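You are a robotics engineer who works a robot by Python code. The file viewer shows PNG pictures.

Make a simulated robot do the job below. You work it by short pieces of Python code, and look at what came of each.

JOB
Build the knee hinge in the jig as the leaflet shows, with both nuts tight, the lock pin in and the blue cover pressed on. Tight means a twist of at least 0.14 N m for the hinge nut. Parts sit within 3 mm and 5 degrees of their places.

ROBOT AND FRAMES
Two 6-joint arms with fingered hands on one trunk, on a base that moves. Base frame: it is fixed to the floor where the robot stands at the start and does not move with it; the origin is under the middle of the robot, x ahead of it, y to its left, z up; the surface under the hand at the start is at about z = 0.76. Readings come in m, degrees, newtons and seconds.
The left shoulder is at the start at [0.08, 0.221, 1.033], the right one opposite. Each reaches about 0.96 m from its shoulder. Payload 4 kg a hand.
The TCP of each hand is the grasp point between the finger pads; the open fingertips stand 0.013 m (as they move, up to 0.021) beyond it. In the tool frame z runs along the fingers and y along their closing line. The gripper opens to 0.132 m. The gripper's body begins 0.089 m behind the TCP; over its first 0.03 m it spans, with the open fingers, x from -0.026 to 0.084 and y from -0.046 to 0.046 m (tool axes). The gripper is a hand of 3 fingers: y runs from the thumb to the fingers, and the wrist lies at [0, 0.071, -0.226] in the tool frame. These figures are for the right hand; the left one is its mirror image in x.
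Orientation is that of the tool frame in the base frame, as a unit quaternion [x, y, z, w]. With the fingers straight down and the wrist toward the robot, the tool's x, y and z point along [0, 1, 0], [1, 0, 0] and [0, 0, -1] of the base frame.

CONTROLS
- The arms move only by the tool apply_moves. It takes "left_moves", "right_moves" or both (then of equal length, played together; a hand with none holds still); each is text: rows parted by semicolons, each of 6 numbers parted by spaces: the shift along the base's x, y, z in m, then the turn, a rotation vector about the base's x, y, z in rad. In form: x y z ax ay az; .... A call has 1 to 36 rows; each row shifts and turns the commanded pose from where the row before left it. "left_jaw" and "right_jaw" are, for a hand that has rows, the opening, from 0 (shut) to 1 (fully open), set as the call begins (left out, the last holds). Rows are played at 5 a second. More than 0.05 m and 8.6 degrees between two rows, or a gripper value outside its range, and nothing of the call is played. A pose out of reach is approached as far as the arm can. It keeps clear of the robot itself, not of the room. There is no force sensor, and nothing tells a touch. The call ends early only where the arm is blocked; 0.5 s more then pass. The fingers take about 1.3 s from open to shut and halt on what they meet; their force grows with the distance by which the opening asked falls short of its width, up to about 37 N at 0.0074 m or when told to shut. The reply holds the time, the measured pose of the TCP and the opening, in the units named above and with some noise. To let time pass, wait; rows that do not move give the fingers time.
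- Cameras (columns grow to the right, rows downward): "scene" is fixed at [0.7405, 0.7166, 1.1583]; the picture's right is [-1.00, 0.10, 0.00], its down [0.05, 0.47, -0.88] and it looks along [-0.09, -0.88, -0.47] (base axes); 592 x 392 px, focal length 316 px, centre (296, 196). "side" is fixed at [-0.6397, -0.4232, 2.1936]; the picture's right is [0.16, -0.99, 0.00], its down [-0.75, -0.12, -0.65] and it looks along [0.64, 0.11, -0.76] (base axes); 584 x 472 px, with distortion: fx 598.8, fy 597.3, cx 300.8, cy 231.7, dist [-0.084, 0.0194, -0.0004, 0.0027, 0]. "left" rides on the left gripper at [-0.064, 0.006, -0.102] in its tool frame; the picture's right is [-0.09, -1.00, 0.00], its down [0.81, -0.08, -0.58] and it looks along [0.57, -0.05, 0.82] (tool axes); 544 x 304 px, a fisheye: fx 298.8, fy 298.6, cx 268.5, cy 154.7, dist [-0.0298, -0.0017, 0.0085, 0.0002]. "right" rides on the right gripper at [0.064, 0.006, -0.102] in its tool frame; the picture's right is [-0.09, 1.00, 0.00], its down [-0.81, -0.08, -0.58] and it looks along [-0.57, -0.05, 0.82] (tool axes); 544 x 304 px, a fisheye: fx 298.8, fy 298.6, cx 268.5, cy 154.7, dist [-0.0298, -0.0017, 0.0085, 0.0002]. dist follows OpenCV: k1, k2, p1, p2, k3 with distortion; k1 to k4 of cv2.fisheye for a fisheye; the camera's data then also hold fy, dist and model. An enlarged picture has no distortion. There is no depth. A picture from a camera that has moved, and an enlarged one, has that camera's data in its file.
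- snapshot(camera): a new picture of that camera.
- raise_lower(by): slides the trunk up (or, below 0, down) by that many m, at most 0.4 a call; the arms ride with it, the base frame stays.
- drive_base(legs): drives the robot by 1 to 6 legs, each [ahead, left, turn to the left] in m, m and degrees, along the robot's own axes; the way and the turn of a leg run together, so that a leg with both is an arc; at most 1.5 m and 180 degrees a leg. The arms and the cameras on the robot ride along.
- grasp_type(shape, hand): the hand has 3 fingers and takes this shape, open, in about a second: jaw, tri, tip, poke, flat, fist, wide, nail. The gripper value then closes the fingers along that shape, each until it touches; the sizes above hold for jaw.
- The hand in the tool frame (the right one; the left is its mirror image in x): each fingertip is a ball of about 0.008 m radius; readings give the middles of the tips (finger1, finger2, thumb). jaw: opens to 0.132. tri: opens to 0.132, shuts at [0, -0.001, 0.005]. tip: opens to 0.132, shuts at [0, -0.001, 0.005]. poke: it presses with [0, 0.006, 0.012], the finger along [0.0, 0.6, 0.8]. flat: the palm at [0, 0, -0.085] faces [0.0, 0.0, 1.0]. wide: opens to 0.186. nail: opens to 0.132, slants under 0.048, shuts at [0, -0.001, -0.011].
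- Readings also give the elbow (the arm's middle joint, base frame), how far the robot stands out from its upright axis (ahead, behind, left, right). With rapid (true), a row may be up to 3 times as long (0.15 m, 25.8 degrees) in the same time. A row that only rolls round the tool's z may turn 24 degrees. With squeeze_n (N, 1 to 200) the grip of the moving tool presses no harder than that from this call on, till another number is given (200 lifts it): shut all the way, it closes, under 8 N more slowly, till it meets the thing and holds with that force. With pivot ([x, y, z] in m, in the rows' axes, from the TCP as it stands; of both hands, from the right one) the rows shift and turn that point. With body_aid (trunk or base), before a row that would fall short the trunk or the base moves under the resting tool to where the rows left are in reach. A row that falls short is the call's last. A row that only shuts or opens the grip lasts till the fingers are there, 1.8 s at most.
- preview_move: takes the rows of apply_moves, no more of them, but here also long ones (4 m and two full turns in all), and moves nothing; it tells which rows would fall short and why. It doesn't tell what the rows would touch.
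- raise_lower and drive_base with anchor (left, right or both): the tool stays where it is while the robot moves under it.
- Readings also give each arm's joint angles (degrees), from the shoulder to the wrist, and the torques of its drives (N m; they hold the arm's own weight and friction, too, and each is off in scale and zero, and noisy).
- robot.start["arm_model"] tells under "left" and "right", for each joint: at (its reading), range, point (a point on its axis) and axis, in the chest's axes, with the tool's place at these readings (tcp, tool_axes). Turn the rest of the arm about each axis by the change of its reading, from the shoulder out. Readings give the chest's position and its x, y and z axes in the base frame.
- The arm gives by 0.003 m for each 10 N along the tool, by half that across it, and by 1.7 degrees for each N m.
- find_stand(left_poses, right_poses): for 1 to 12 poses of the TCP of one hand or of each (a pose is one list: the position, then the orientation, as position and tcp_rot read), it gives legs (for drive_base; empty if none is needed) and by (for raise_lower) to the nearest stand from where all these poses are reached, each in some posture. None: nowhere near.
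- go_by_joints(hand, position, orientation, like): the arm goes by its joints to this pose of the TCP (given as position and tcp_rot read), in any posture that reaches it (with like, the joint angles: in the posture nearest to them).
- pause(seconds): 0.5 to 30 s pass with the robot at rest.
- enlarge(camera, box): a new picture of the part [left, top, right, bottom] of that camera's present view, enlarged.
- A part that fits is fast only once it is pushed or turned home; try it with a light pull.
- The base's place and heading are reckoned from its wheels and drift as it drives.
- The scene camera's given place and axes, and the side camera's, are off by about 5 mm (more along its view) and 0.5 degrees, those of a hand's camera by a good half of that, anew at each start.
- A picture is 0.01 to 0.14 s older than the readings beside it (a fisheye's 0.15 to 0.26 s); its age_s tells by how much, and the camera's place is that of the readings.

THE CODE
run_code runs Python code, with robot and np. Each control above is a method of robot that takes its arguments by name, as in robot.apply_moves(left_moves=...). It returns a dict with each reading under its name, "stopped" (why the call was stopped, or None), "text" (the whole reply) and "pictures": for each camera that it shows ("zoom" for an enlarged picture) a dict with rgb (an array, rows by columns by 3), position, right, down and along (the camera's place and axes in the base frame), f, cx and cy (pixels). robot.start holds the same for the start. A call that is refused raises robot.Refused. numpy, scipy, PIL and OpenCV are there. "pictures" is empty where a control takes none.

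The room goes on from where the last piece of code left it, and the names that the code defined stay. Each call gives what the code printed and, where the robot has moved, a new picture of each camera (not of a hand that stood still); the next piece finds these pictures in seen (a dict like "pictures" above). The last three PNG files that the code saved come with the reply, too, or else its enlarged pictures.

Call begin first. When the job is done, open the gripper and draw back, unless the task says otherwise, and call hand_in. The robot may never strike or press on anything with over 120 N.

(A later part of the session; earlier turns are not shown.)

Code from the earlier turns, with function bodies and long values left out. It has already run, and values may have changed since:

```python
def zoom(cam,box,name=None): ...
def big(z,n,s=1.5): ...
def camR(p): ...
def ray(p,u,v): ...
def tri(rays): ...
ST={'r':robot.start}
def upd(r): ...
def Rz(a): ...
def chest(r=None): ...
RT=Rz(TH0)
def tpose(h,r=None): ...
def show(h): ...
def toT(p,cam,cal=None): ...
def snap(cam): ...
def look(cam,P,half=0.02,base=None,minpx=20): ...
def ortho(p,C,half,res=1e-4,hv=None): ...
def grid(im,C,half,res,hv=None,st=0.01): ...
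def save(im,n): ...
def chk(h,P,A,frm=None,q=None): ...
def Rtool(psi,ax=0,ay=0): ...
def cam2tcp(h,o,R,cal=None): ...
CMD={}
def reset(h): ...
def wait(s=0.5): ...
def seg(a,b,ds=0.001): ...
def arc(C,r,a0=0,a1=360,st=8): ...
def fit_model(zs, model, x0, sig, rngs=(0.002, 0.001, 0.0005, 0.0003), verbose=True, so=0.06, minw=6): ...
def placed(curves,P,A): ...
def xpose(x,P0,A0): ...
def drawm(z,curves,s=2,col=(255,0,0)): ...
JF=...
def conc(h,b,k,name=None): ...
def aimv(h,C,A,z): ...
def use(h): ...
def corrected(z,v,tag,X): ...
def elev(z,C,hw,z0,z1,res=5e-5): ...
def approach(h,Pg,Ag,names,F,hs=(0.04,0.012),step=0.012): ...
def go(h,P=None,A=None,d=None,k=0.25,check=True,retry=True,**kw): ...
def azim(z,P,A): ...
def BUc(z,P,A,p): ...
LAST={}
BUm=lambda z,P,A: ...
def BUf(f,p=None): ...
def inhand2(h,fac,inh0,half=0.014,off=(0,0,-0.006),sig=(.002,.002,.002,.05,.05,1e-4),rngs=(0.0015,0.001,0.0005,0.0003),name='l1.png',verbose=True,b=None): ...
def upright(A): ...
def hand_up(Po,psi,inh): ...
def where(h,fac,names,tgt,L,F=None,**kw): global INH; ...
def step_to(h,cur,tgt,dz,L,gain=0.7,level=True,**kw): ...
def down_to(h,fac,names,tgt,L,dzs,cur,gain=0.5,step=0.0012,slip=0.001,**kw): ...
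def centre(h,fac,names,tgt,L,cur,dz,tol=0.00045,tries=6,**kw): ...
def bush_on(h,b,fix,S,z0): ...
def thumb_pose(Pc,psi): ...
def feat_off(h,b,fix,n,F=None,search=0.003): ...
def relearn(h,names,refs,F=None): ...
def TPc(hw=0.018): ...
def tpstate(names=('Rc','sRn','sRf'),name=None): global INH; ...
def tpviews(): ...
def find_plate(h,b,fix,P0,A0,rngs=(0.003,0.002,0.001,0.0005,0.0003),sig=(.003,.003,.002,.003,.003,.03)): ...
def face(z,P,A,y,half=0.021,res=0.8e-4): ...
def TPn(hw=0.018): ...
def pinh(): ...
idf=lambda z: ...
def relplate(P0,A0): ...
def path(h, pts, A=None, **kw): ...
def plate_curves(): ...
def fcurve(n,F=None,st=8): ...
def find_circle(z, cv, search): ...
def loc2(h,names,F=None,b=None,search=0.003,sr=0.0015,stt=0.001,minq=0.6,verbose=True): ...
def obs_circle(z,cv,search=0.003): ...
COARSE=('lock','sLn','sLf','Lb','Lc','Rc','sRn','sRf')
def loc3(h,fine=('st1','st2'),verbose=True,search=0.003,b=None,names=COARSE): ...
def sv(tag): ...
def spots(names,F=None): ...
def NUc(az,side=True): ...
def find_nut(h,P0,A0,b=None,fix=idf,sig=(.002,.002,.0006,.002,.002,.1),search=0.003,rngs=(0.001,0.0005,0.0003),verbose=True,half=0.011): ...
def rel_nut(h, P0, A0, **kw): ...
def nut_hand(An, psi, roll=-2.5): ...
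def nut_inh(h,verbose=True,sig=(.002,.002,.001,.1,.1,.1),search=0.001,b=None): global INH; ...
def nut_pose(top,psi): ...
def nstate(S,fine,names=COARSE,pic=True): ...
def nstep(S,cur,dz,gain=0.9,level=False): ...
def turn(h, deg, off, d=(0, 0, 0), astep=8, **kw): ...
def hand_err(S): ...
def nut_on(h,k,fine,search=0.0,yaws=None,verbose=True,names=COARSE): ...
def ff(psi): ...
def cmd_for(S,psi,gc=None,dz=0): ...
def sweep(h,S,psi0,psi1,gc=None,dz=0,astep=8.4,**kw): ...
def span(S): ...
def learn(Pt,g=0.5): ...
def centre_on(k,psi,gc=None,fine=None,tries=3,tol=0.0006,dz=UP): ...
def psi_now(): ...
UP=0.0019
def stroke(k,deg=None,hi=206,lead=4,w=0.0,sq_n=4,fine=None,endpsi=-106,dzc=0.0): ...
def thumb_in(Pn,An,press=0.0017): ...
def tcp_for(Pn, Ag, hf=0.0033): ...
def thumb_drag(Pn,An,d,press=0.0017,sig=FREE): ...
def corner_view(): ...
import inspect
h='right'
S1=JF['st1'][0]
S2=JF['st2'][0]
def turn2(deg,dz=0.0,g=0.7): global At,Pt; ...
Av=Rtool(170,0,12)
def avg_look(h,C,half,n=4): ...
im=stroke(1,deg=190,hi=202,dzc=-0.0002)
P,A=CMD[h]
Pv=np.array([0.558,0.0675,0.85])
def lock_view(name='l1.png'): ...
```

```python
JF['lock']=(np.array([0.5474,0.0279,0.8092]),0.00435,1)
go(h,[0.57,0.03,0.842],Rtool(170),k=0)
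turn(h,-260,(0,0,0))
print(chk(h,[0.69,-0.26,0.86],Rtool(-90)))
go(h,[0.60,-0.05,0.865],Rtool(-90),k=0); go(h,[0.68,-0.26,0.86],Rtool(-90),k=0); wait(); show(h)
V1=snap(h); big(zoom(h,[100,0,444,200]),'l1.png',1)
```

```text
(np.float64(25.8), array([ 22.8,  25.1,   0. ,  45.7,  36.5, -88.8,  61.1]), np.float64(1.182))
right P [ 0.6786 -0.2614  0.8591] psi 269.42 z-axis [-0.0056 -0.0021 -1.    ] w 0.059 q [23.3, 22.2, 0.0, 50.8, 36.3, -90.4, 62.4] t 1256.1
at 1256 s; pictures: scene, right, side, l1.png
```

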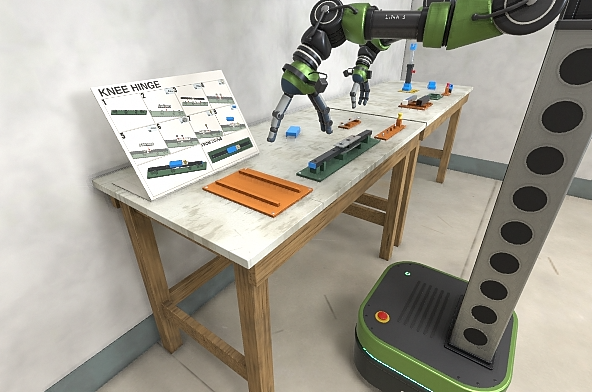

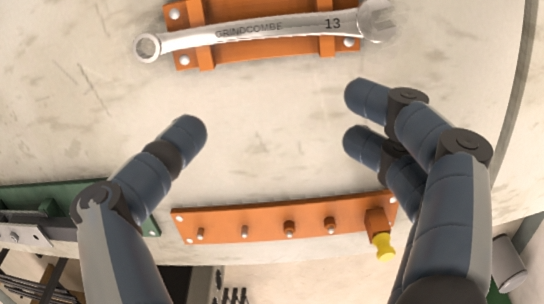

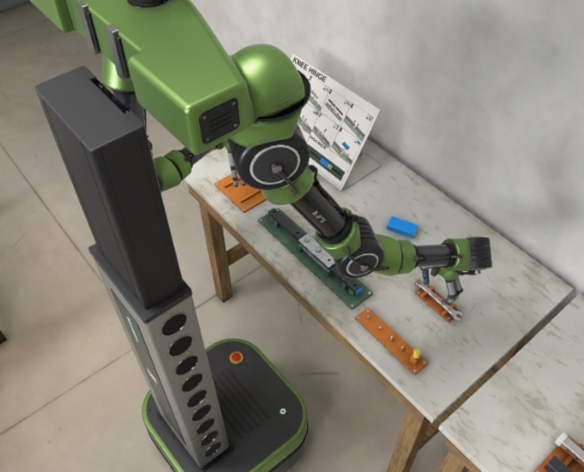

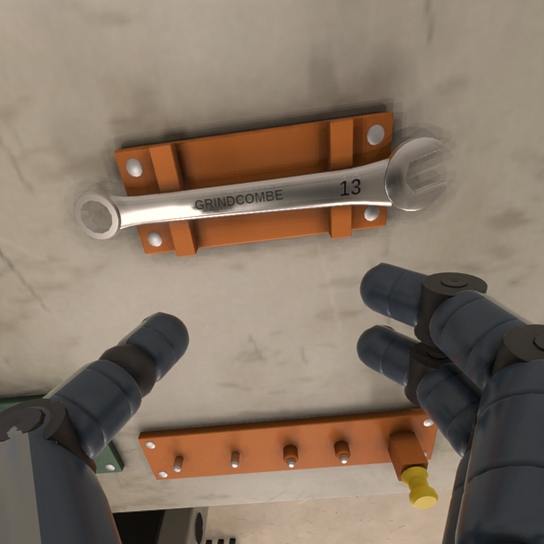

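```python
W1={}
W1['ring']=toT(zoom(h,[125,20,175,70]),h); W1['open']=toT(zoom(h,[345,0,410,55]),h); W1['all']=toT(zoom(h,[120,0,420,90]),h)
save(W1['ring']['rgb'],'l1.png'); save(W1['open']['rgb'],'l2.png'); big(zoom('scene',[336,114,364,134]),'l3.png',1.5)
print(W1['ring']['position'])
```

```text
[ 0.7408 -0.2655  0.9632]
at 1256 s; pictures: l1.png, l2.png, l3.png
```

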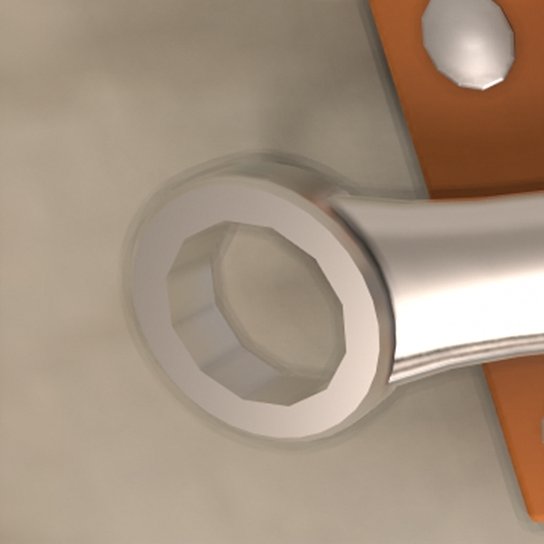

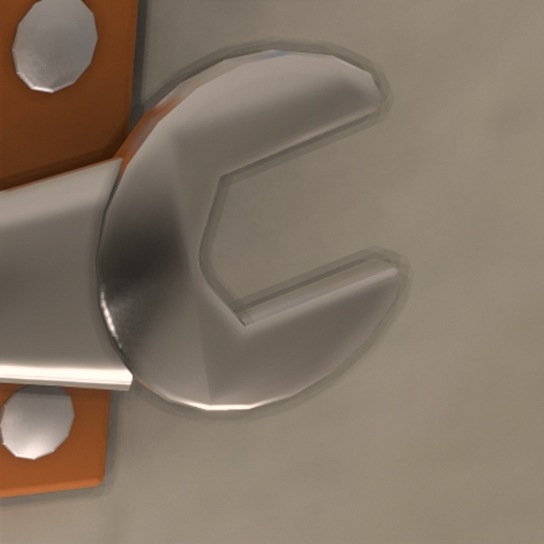

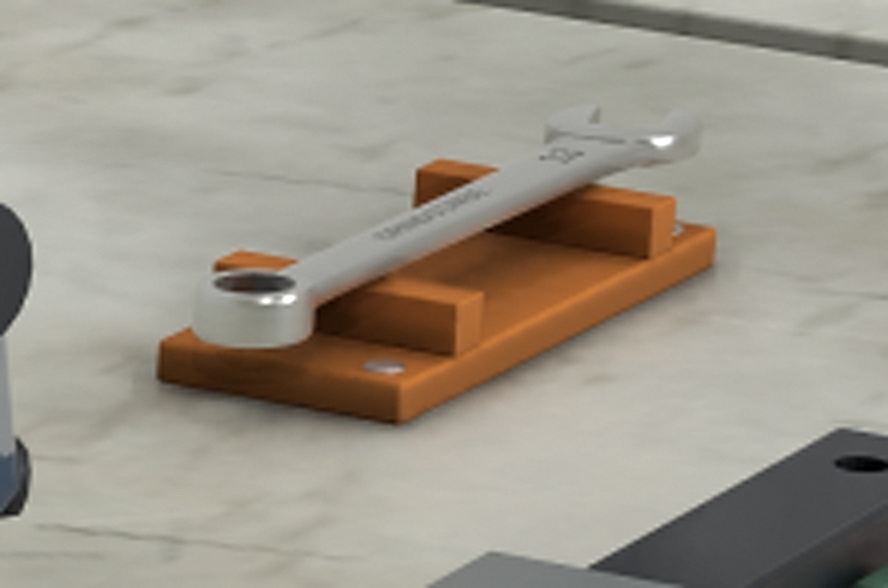

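```python
def reach(h,poses,dtrunk=0.0,q=None,frm=None):
    # margins along a list of poses, as if the trunk were dtrunk higher
    P0,A0=frm or tpose(h); out=[]; s=np.array([0,0,-dtrunk]); fr_=(P0,A0)
    for P,A in poses:
        c=chk(h,np.array(P)+s,A,frm=fr_,q=q); out.append(float(c[0])); fr_=(np.array(P)+s,A); q=c[1]
        if c[0]<-90: break
    return out,q
def wpose(S,psi,r=0.075,z=0.818): 
    A=Rtool(psi); P=np.array(S)+r*A[:,0]; P[2]=z; return P,A
for dt in [0,-0.03,-0.05,-0.07,-0.09,-0.12]:
    a=reach(h,[([0.68,-0.26,0.84],Rtool(-90)),([0.70,-0.26,0.83],Rtool(-45)),([0.715,-0.26,0.82],Rtool(5)),([0.715,-0.26,0.785],Rtool(5))],dt)
    b_=reach(h,[([0.65,0.0,0.84],Rtool(-90))]+[wpose(S2,p) for p in (-90,-40,-90,-140)]+[wpose(S1,p) for p in (-140,-90,-40)],dt)
    c_=reach(h,[([0.68,-0.2,0.84],Rtool(-90)),([0.66,-0.2,0.84],Rtool(0)),([0.66,-0.2,0.84],Rtool(90))]+[wpose(S2,p) for p in (90,140,90,40)]+[wpose(S1,p) for p in (40,90,140)],dt)
    print(dt,a[0],'\n    far',b_[0],'\n    near',c_[0])
```

```text
0 [27.1, -99.0] 
    far [26.3, 46.5, 33.2, 35.1, 25.8, 13.9, 26.0, 10.1] 
    near [27.8, 11.8, 12.1, 12.0, 15.0, 12.0, 7.1, 11.4, 10.0, 14.3]
-0.03 [23.1, -99.0] 
    far [25.5, 42.0, 26.4, 28.9, 22.8, 11.7, 22.8, 32.4] 
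    near [25.0, 2.9, 3.4, 6.8, 10.1, 6.8, 0.6, 3.5, 3.0, 8.9]
-0.05 [19.6, 12.4, -99.0] 
    far [25.0, 39.2, 22.8, 25.5, 21.1, 10.6, 21.1, 28.1] 
    near [22.2, -1.8, -1.2, 3.6, 6.9, 3.6, -3.4, -0.9, -1.2, 5.6]
-0.07 [16.4, 6.9, -99.0] 
    far [24.5, 36.4, 19.4, 22.3, 19.7, 9.6, 19.6, 24.5] 
    near [19.2, -6.0, -5.3, 0.5, 3.9, 0.5, -7.1, -5.0, -5.2, 2.4]
-0.09 [13.4, 1.9, 1.6, -99.0] 
    far [24.0, 33.7, 16.3, 19.3, 18.4, 8.7, 18.3, 21.2] 
    near [16.3, -9.9, -9.1, -2.6, 1.0, -2.6, -10.7, -8.8, -8.9, -0.7]
-0.12 [9.2, -4.2, -5.4, 2.8] 
    far [22.6, 29.8, 12.0, 15.0, 16.7, 7.6, 16.6, 16.7] 
    near [12.3, -15.4, -14.5, -7.0, -3.3, -7.0, -16.0, -14.2, -14.3, -5.1]
at 1256 s; pictures: none, as the robot has not moved
```

```python
print(chk(h,[0.685,-0.335,0.85],Rtool(-90)))
go(h,[0.685,-0.335,0.85],Rtool(-90),k=0); wait()
V2=snap(h); W2={}
W2['open']=look(h,[0.72,-0.34,0.78],0.016,V2); W2['ring']=look(h,[0.705,-0.18,0.78],0.012,V2); W2['mid']=look(h,[0.71,-0.26,0.78],0.05,V2)
save(W2['open']['rgb'],'l1.png'); save(W2['mid']['rgb'],'l2.png'); save(W2['ring']['rgb'],'l3.png')
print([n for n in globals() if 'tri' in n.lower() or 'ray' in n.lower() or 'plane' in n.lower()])
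```

```text
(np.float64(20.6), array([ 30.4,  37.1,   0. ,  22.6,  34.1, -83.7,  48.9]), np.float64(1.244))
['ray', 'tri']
at 1259 s; pictures: scene, right, side, l1.png, l2.png, l3.png
```

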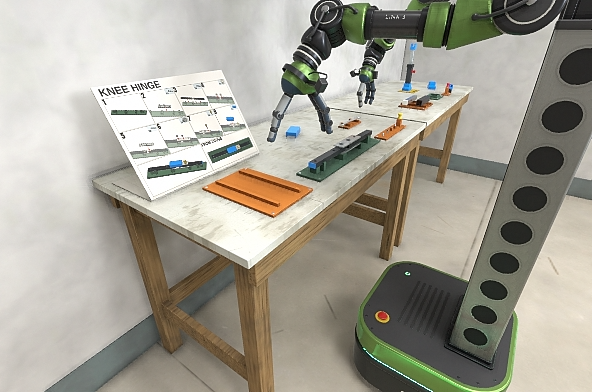

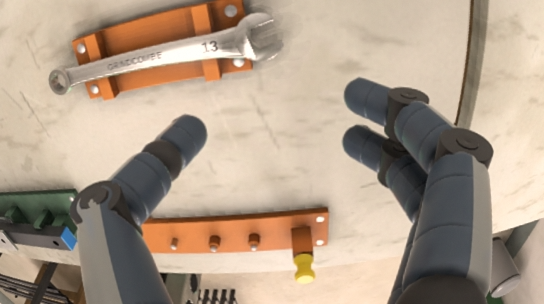

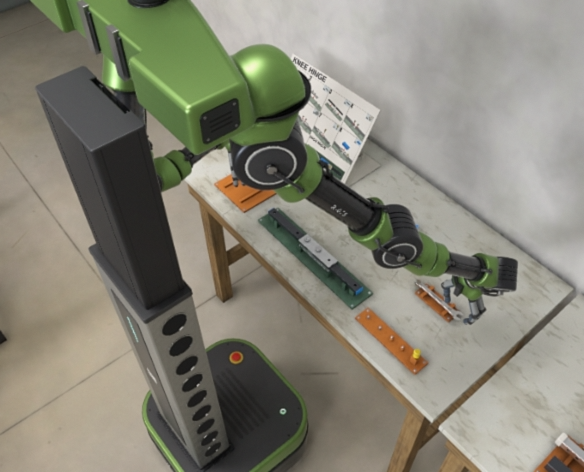

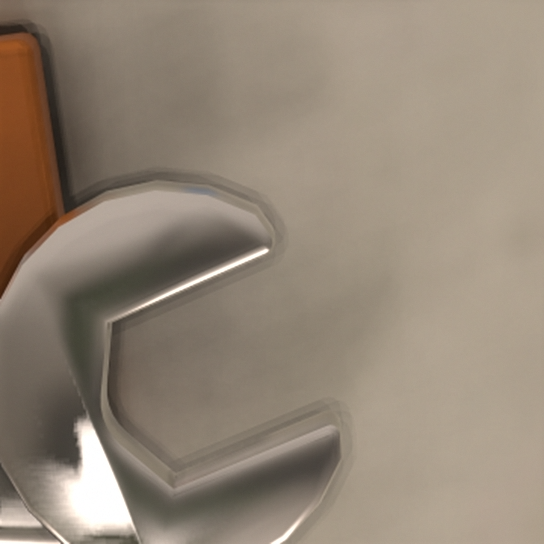

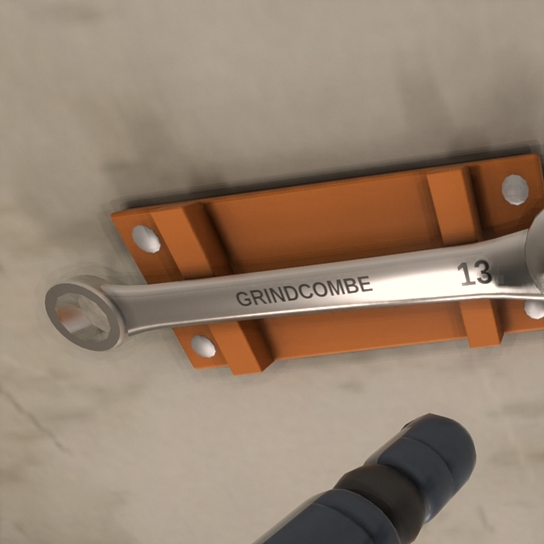

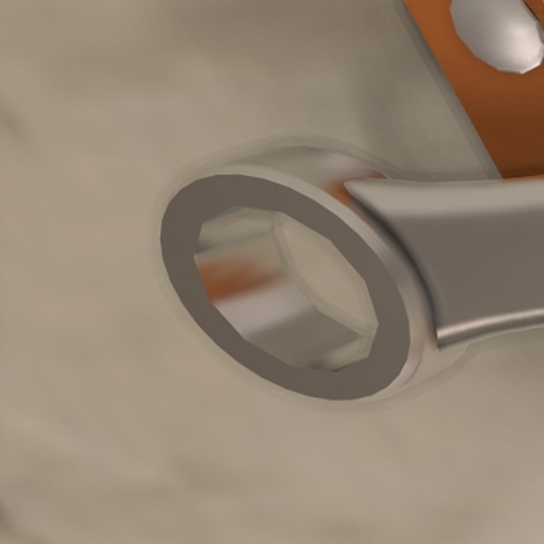

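```python
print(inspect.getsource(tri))
pts={'ui':((221,177),(110,321)),'li':((245,324),(174,489)),'ut':((380,103),(270,250)),'lt':((400,270),(338,428))}
for k,(a,b_) in pts.items(): print(k,tri([(W1['open'],a),(W2['open'],b_)]))
print('ring',tri([(W1['ring'],(256,311)),(W2['ring'],(286,288))]))
```

```text
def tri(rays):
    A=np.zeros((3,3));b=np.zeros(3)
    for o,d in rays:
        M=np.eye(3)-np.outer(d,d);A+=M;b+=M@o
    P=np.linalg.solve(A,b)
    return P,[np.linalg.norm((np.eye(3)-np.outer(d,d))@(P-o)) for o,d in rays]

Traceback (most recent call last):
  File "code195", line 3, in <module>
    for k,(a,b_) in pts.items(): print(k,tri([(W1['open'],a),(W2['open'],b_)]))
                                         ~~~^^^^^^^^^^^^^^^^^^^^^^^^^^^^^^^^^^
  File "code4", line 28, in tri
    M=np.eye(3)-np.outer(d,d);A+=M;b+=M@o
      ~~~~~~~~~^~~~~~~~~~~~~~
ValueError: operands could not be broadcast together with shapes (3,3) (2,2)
at 1259 s; pictures: none, as the robot has not moved
```

```python
for k,(a,b_) in pts.items(): print(k,tri([ray(W1['open'],*a),ray(W2['open'],*b_)]))
print('ring',tri([ray(W1['ring'],256,311),ray(W2['ring'],286,288)]))
```

```text
ui (array([ 0.7145, -0.3267,  0.7821]), [np.float64(8.397827156596999e-05), np.float64(8.397827156586386e-05)])
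li (array([ 0.7018, -0.3302,  0.7829]), [np.float64(0.00012132453988043192), np.float64(0.00012132453988036999)])
ut (array([ 0.7188, -0.3396,  0.7832]), [np.float64(0.000219528387489307), np.float64(0.0002195283874895237)])
lt (array([ 0.7052, -0.3438,  0.783 ]), [np.float64(3.2270183476583686e-05), np.float64(3.227018347675101e-05)])
ring (array([ 0.7065, -0.1823,  0.7838]), [np.float64(0.0003094294512720376), np.float64(0.0003094294512719304)])
at 1259 s; pictures: none, as the robot has not moved
```

```python
zA=look(h,[0.711,-0.332,0.7825],0.016,V2); W2['open']=zA
C=np.array([0.710,-0.332,0.7825]); save(grid(ortho(zA,C,0.02,res=0.00004),C,0.02,0.00004,st=0.005),'l1.png')
C=np.array([0.707,-0.26,0.7820]); save(grid(ortho(W1['all'],C,0.035,res=0.00013,hv=0.095),C,0.035,0.00013,hv=0.095),'l2.png')
```

```text
at 1259 s; pictures: l1.png, l2.png
```

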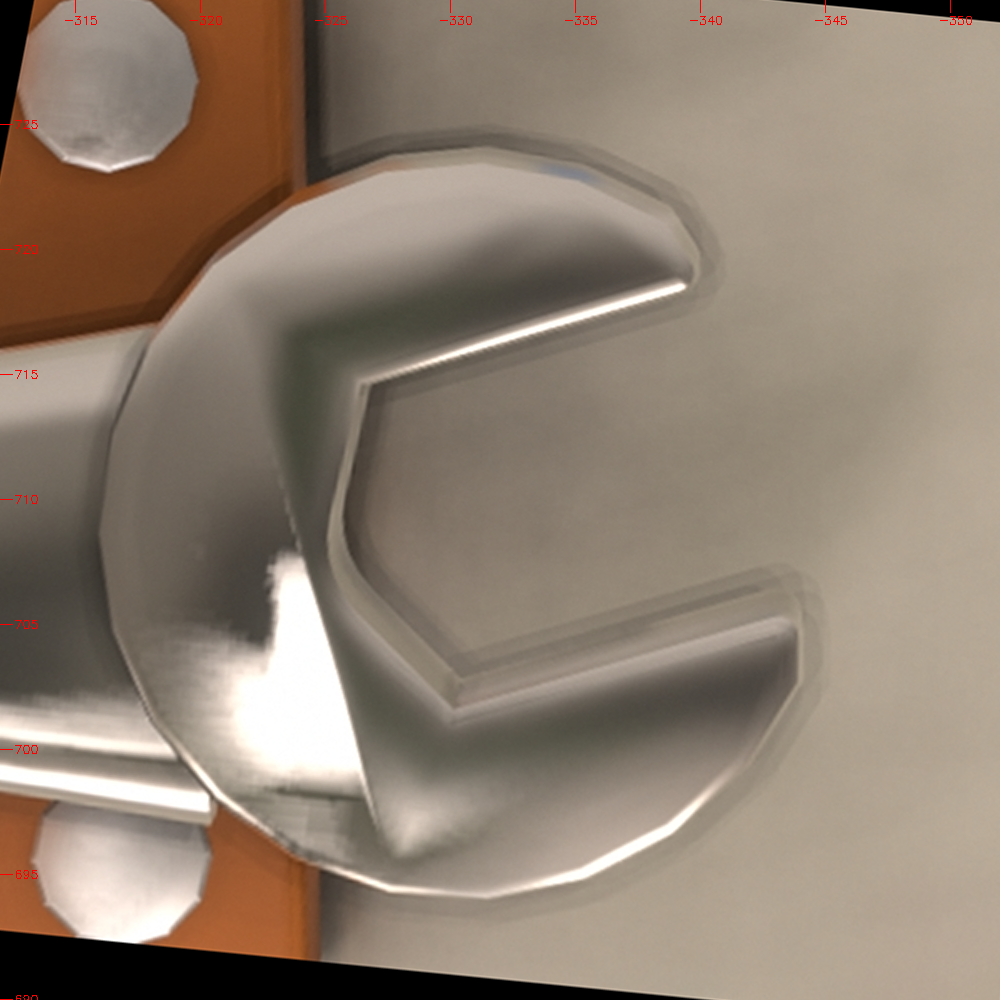

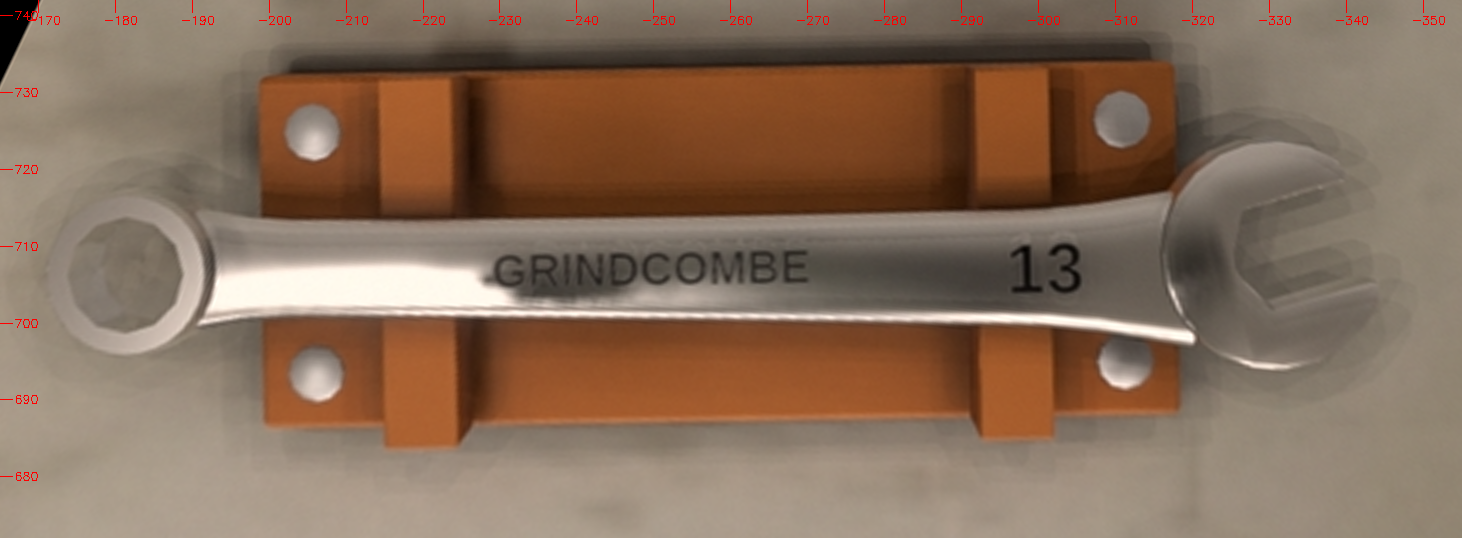

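```python
WG=np.array([0.7072,-0.260,0.7795])   # grip point on the shaft
Ag=Rtool(0.6,-2.5)
for dt in [-0.08,-0.09,-0.10,-0.11,-0.12]:
    print(dt,reach(h,[([0.69,-0.28,0.83],Rtool(-90)),([0.7072,-0.26,0.815],Rtool(-45,-2.5)),([0.7072,-0.26,0.812],Ag),([0.7072,-0.26,0.783],Ag)],dt))
```

```text
-0.08 ([16.6, 9.0, 7.5, -99.0], array([ 12.8345,  46.9021,   0.    ,   6.7876,  -7.7533, -90.5375, -10.3245]))
-0.09 ([15.0, 6.5, 4.5, 9.8], array([ 12.8,  40.9,   0. ,  20.6,  -7.9, -98.3, -11.4]))
-0.1 ([13.5, 4.1, 1.8, 6.6], array([  12.8,   37.4,    0. ,   29.4,   -8. , -103.5,  -12.1]))
-0.11 ([12.0, 2.0, -0.6, 3.8], array([  12.8,   35.3,    0. ,   35.1,   -8.2, -107.1,  -12.7]))
-0.12 ([10.5, -0.1, -2.9, 1.3], array([  12.8,   33.8,    0. ,   39.5,   -8.3, -110. ,  -13.1]))
at 1259 s; pictures: none, as the robot has not moved
```

```python
go(h,[0.69,-0.28,0.84],Rtool(-90),k=0)
r=upd(robot.raise_lower(by=-0.095,anchor='both')); print(r['stopped'],RT.T@chest()[0]); reset('right'); reset('left'); show('right'); show('left')
go(h,[0.7072,-0.26,0.815],Rtool(-45,-2.5),k=0,jaw=0.036/0.132); go(h,[0.7072,-0.26,0.808],Ag,k=0); wait(); show(h); print(RT.T@chest()[0])
V3=snap(h); W3={'open':look(h,[0.709,-0.331,0.7825],0.018,V3),'all':look(h,[0.708,-0.28,0.7825],0.05,V3)}
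save(W3['open']['rgb'],'l1.png'); save(W3['all']['rgb'],'l2.png')
```

```text
None [0.1436 0.0784 1.4635]
right P [ 0.6894 -0.2832  0.8402] psi 269.42 z-axis [-0.0056 -0.0021 -1.    ] w 0.0591 q [25.2, 21.4, 0.0, 64.7, 36.7, -102.0, 68.8] t 1261.6
left P [0.5001 0.4195 0.9328] psi 244.67 z-axis [ 0.0059  0.0008 -1.    ] w 0.1317 q [11.8, -18.6, 0.0, 125.3, -31.0, -80.7, -129.6] t 1261.6
right P [ 0.7065 -0.2609  0.8071] psi 0.79 z-axis [ 0.0374  0.0052 -0.9993] w 0.0362 q [12.9, 34.0, 0.0, 38.9, -8.2, -109.7, -13.4] t 1266.6
[0.1438 0.0786 1.4635]
at 1267 s; pictures: scene, right, side, l1.png, l2.png
```

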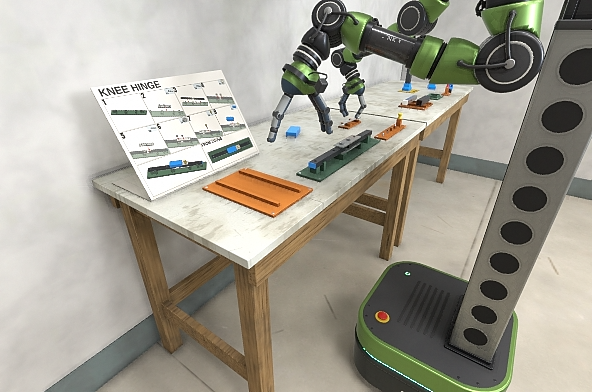

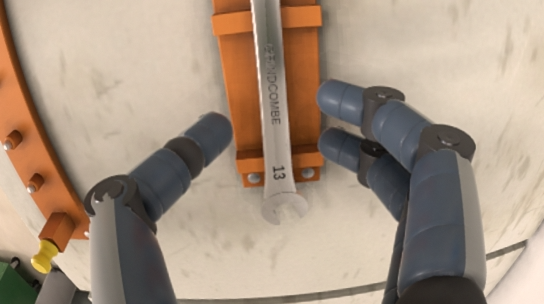

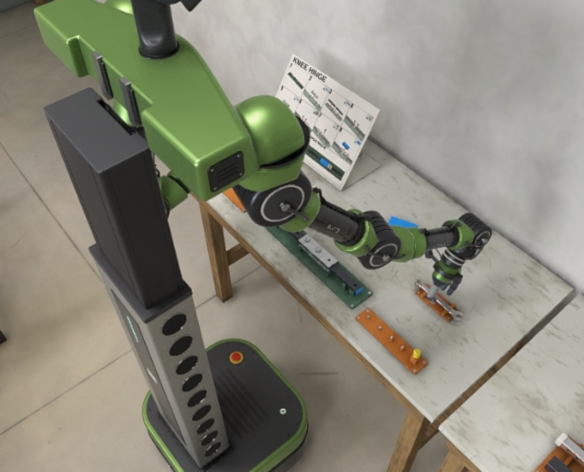

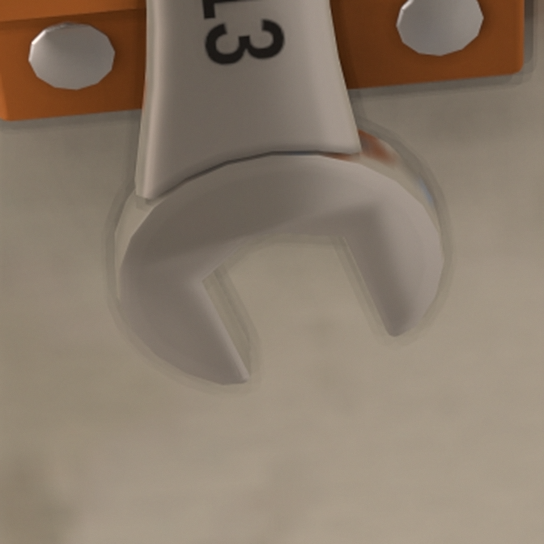

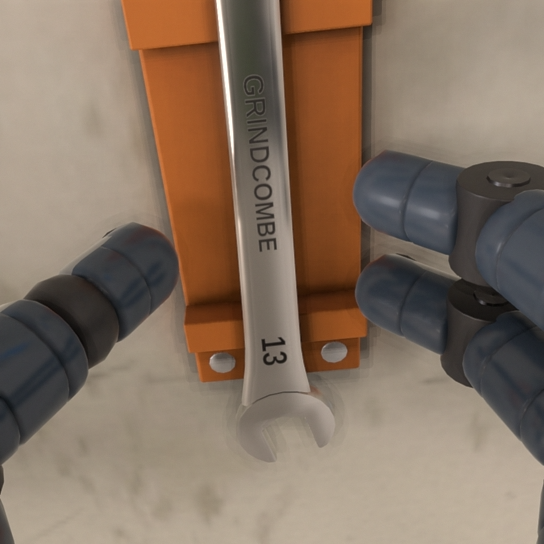

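```python
print(W3['all']['position'])
W3['mid']=look(h,[0.708,-0.262,0.7825],0.025,V3)
C=np.array([0.708,-0.285,0.7822]); o1=grid(ortho(W3['all'],C,0.02,res=0.0001,hv=0.07),C,0.02,0.0001,hv=0.07,st=0.005)
o2=grid(ortho(W1['all'],C,0.02,res=0.0001,hv=0.07),C,0.02,0.0001,hv=0.07,st=0.005); o3=grid(ortho(W2['mid'],C,0.02,res=0.0001,hv=0.07),C,0.02,0.0001,hv=0.07,st=0.005)
save(np.vstack([o1,o2,o3]),'l2.png')
C=np.array([0.710,-0.332,0.7825]); save(grid(ortho(W3['open'],C,0.02,res=0.00004),C,0.02,0.00004,st=0.005),'l1.png')
```

```text
[ 0.7055 -0.199   0.9133]
at 1267 s; pictures: l2.png, l1.png
```

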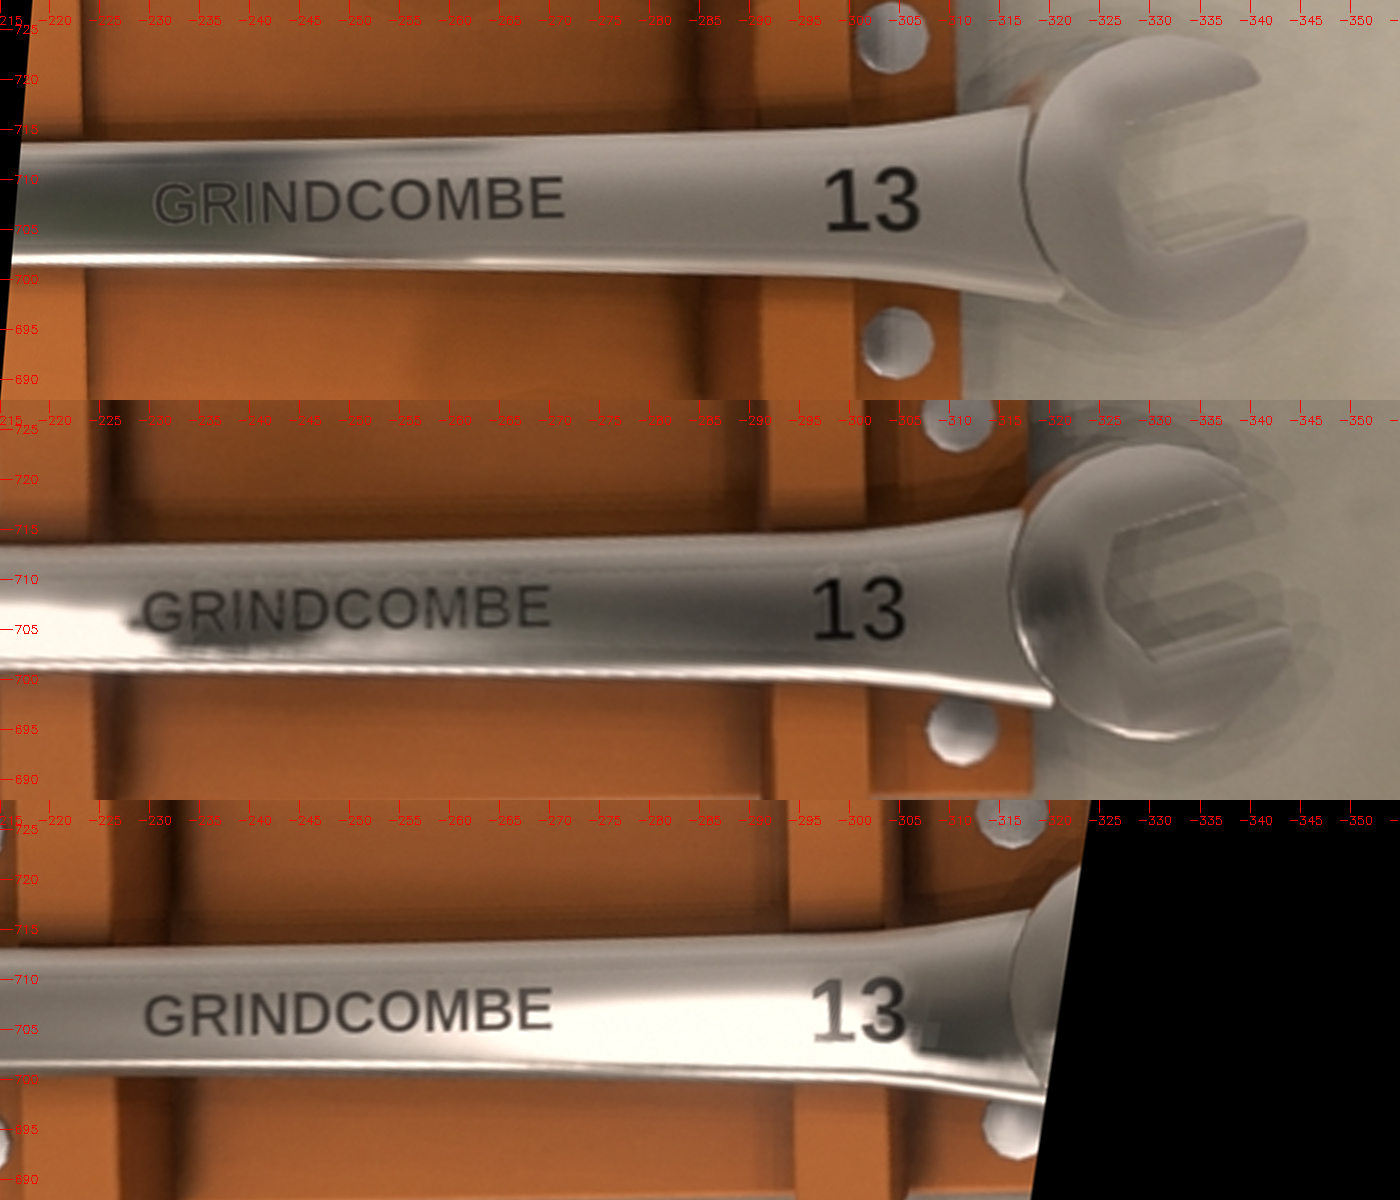

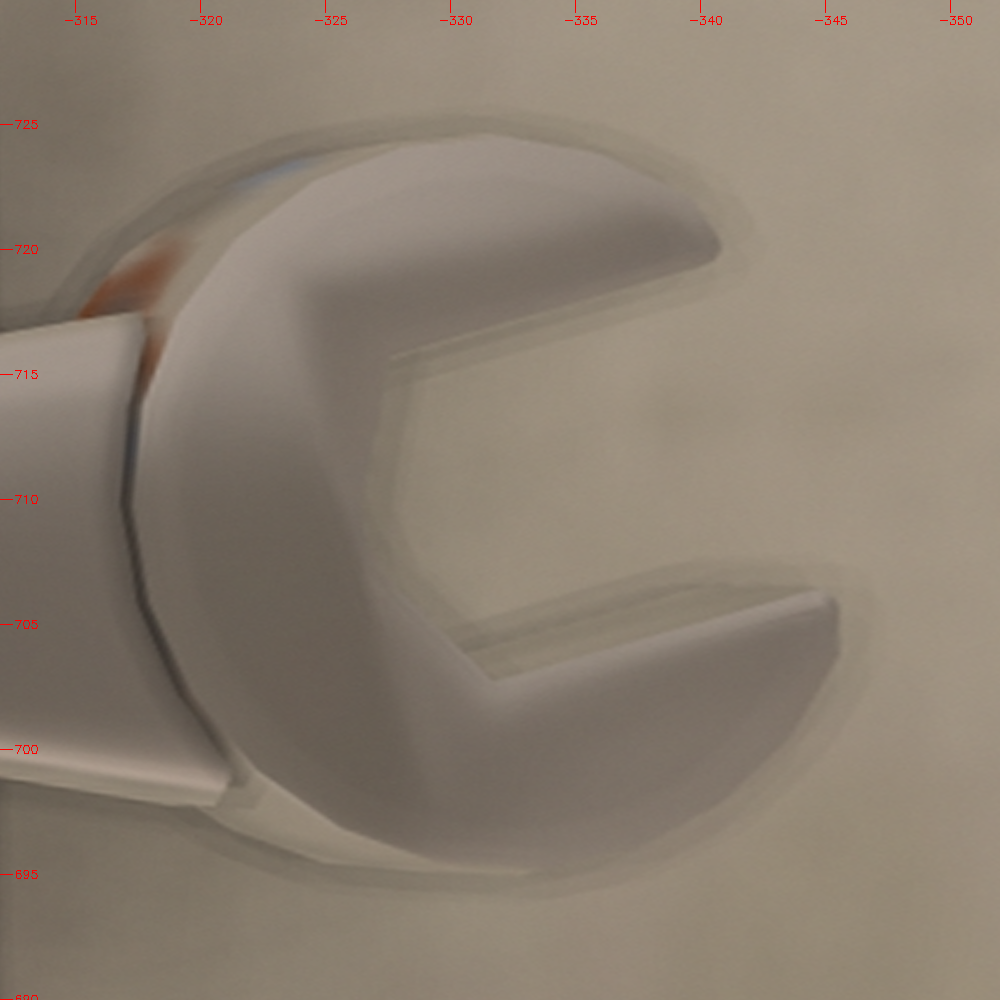

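```python
JA=15.5; RJ=Rz(JA)
def WRc(part):
    m=1e-3; J=lambda p:RJ@(np.array(p,float)*m)
    if part=='head':
        hc=np.array([-1.05,-0.35,-0.2])*m
        return [seg(J((-3,6.65,-0.2)),J((8.3,6.65,-0.2)),0.0005),seg(J((-3,-6.65,-0.2)),J((8.3,-6.65,-0.2)),0.0005),
                seg(J((-4.1,6.0,-0.2)),J((-6.3,1.9,-0.2)),0.0005),seg(J((-4.1,-6.0,-0.2)),J((-6.3,-1.9,-0.2)),0.0005),
                arc(hc,0.0148,58,100,3),arc(hc,0.0148,-88,-28,3),arc(hc,0.0149,160,215,3)]
    return [seg(np.array([-112,3.75,-1.6])*m,np.array([-36,4.95,-1.6])*m,0.0015),seg(np.array([-112,-8.69,-1.6])*m,np.array([-36,-9.88,-1.6])*m,0.0015)]
def find_wrench(P0,A0,b=None,fix=idf,sig=(.002,.002,.002,.03,.03,.03),rngs=(0.0015,0.0008,0.0004,0.0003),verbose=True):
    b=b or snap(h); zh=fix(look(h,P0,0.018,b)); zs=fix(look(h,P0+A0@[-0.068,-0.0025,0],0.028,b)); zh['part']='head'; zs['part']='shaft'
    x,sd=fit_model([zh,zs],lambda x,z:placed(WRc(z['part']),*xpose(x,P0,A0)),np.zeros(6),sig,rngs,verbose=verbose,minw=4); P,A=xpose(x,P0,A0)
    LAST['img']=drawm(zh,placed(WRc('head'),P,A)); LAST['img2']=drawm(zs,placed(WRc('shaft'),P,A)); LAST['b']=b; LAST['sd']=sd; LAST['zh']=zh
    if verbose: print('wrench',(P*1e3).round(2),'heading %.2f'%np.degrees(np.arctan2(A[1,0],A[0,0])),'pitch(head up) %.2f roll %.2f'%(np.degrees(A[2,0]),np.degrees(A[2,1])),'sd',(sd[:3]*1e3).round(2),np.degrees(sd[3:]).round(2))
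    return P,A
Pw,Aw=find_wrench(np.array([0.71007,-0.33326,0.7827]),Rz(-90),sig=(.002,.002,.0005,.002,.002,.03)); save(LAST['img'],'l1.png'); save(LAST['img2'],'l2.png')
```

```text
edges 196 median err mm 0.093 inl 0.59
wrench [ 710.08 -333.95  781.86] heading -90.04 pitch(head up) 0.02 roll -0.01 sd [0.04 0.31 0.3 ] [0.11 0.11 0.04]
at 1267 s; pictures: l1.png, l2.png
```

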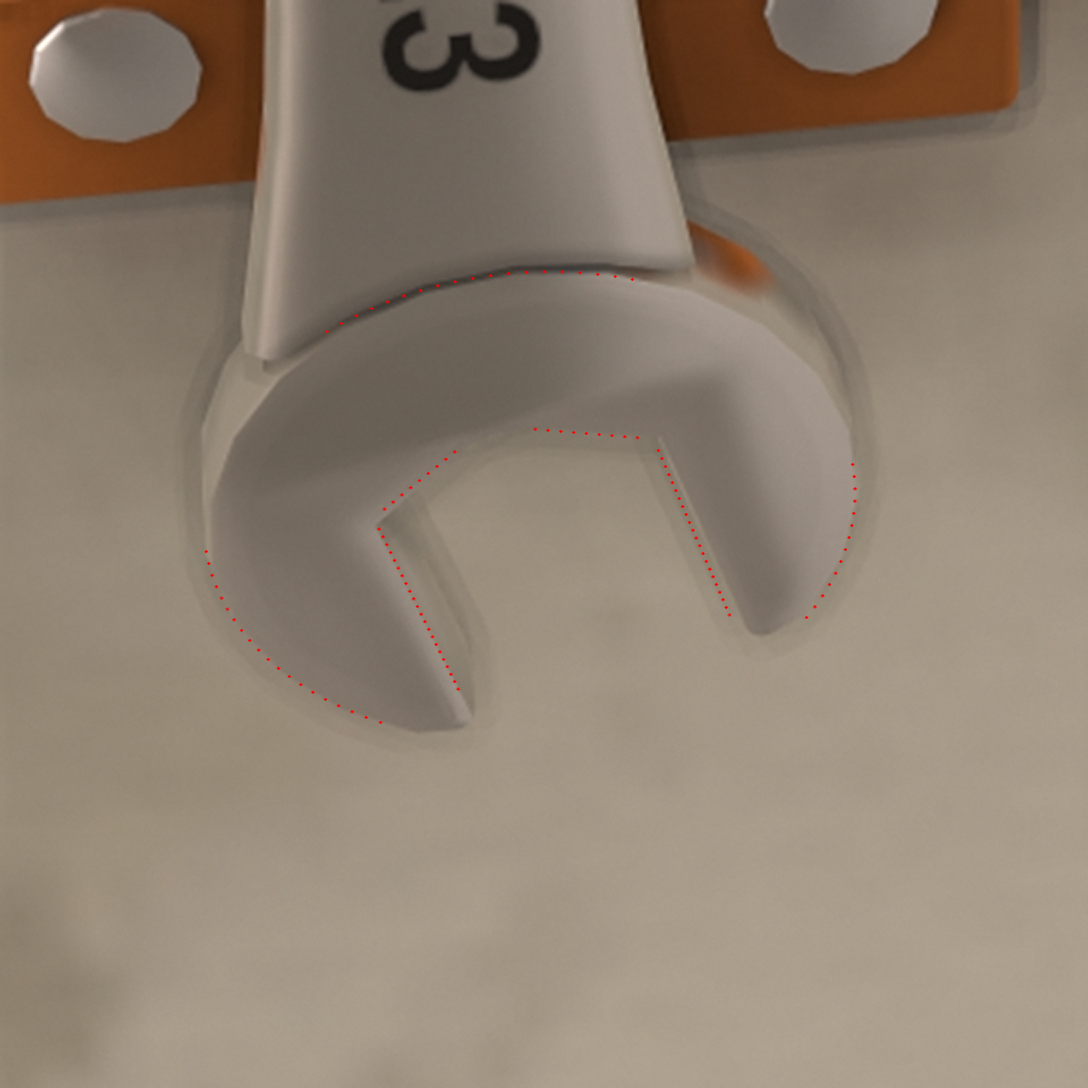

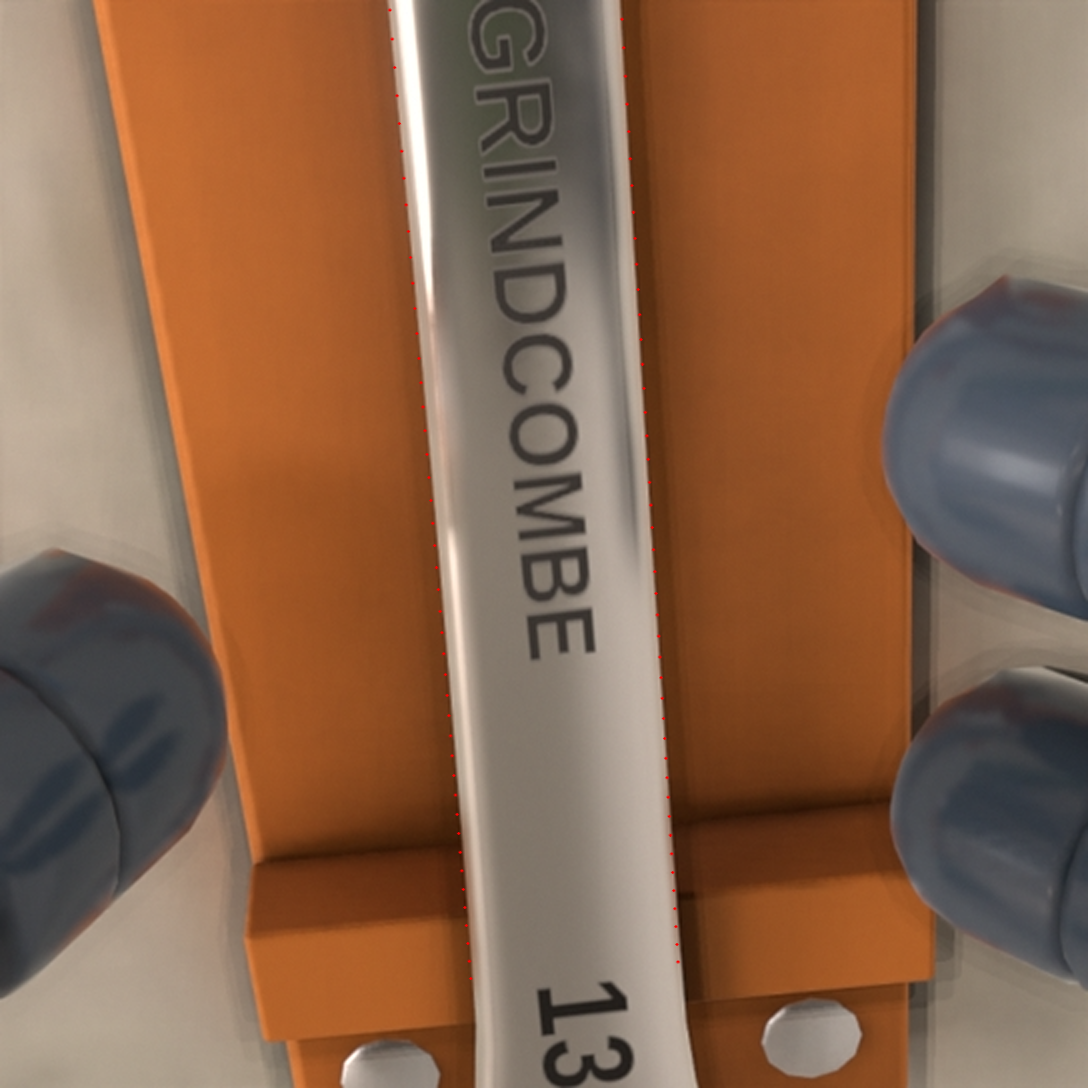

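```python
def WRc(part):
    m=1e-3; J=lambda p:RJ@(np.array(p,float)*m)
    if part=='head':
        hc=np.array([-1.0,-0.35,-0.1])*m
        return [seg(J((-3,6.9,-0.1)),J((8.3,6.9,-0.1)),0.0005),seg(J((-3,-6.75,-0.1)),J((8.3,-6.75,-0.1)),0.0005),
                seg(J((-4.1,6.0,-0.2)),J((-6.3,1.9,-0.2)),0.0005),seg(J((-4.1,-6.0,-0.2)),J((-6.3,-1.9,-0.2)),0.0005),
                arc(hc,0.0147,58,100,3),arc(hc,0.0147,-88,-28,3),arc(hc,0.0149,160,215,3)]
    return [seg(np.array([-112,3.7,-1.6])*m,np.array([-36,4.9,-1.6])*m,0.0015),seg(np.array([-112,-8.64,-1.6])*m,np.array([-36,-9.8,-1.6])*m,0.0015)]
Pw,Aw=find_wrench(np.array([0.71007,-0.33326,0.7827]),Rz(-90),sig=(.002,.002,.0002,.002,.002,.03))
WR0=(Pw.copy(),Aw.copy())
Ag=Rtool(0,-2.5); G=Pw+Aw@[-0.0725,-0.00245,-0.0033]; Pg=G-Ag@[0,0,0.0044]; print(Pg)
go(h,Pg+[0,0,0.008],Ag,k=0,jaw=0.026/0.132); wait()
def wr_rel(P0,A0,**kw):
    P,A=find_wrench(P0,A0,**kw); b=LAST['b']; Pt,At=cam2tcp(h,b['position'],camR(b)); G=P+A@[-0.0725,-0.00245,-0.0033]
    print('  shaft centre in tool',(At.T@(G-Pt)*1e3).round(2),'shaft dir',(At.T@A[:,0]).round(4),'tcp',Pt); return P,A,Pt,At
Pw,Aw,Pt,At=wr_rel(Pw,Aw,sig=(.002,.002,.0005,.002,.002,.03)); big(zoom('scene',[336,110,364,134]),'l3.png',1.3)
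```

```text
edges 199 median err mm 0.076 inl 0.76
wrench [ 710.27 -333.29  782.57] heading -89.91 pitch(head up) 0.04 roll -0.02 sd [0.03 0.18 0.17] [0.11 0.11 0.04]
[ 0.7075 -0.2608  0.7836]
edges 199 median err mm 0.057 inl 0.87
wrench [ 710.44 -333.84  782.05] heading -89.79 pitch(head up) 0.09 roll -0.05 sd [0.03 0.26 0.23] [0.11 0.11 0.03]
  shaft centre in tool [ 1.03 -0.36 12.72] shaft dir [-1.     -0.0013 -0.0062] tcp [ 0.7076 -0.2624  0.7914]
at 1268 s; pictures: scene, right, side, l3.png
```

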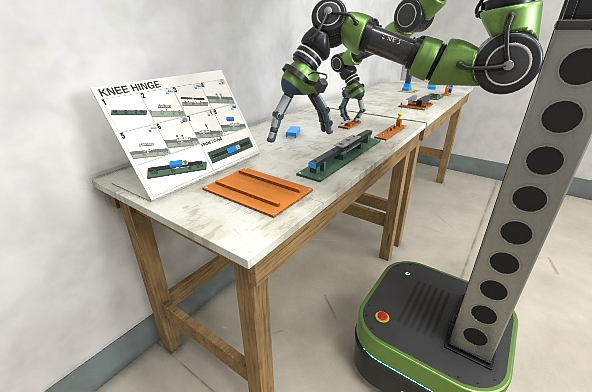

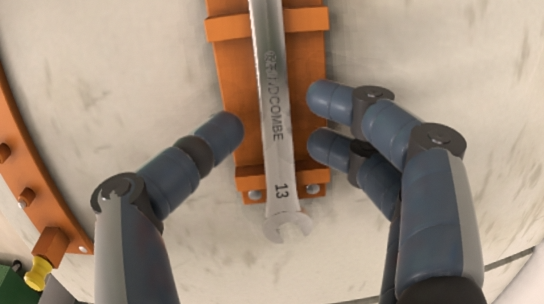

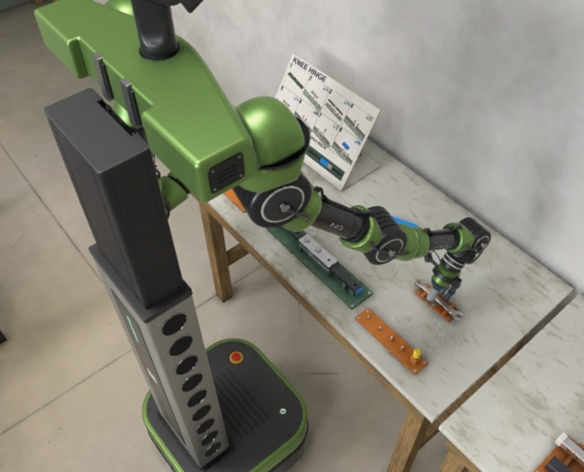

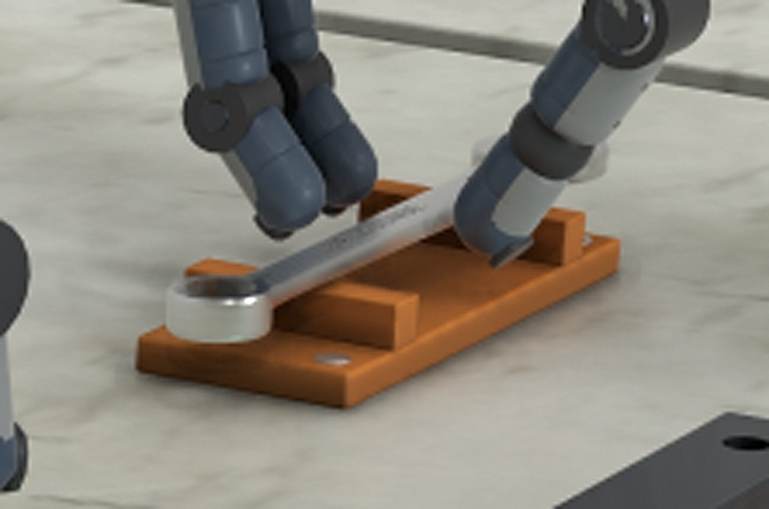

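```python
P,A=CMD[h]; go(h,P+[-0.0002,0.001,-0.004],A,k=0,n=2,jaw=0.019/0.132,hold=1); P,A=CMD[h]; go(h,P+[0,0,-0.004],A,k=0,n=2); wait()
Pw,Aw,Pt,At=wr_rel(Pw,Aw,sig=(.002,.002,.0005,.002,.002,.03)); print(ST['r']['right_fingertips']); big(zoom('scene',[336,110,364,134]),'l3.png',1.3)
```

```text
edges 194 median err mm 0.046 inl 0.82
wrench [ 710.15 -333.64  781.92] heading -89.88 pitch(head up) 0.14 roll -0.08 sd [0.03 0.27 0.22] [0.1  0.11 0.03]
  shaft centre in tool [ 0.71 -1.06  4.71] shaft dir [-1.     -0.0013 -0.0083] tcp [ 0.7084 -0.2619  0.7832]
[[0.0113, 0.0173, 0.0047], [-0.0118, 0.0174, 0.0049], [0.0002, -0.0198, 0.0045]]
at 1271 s; pictures: scene, right, side, l3.png
```

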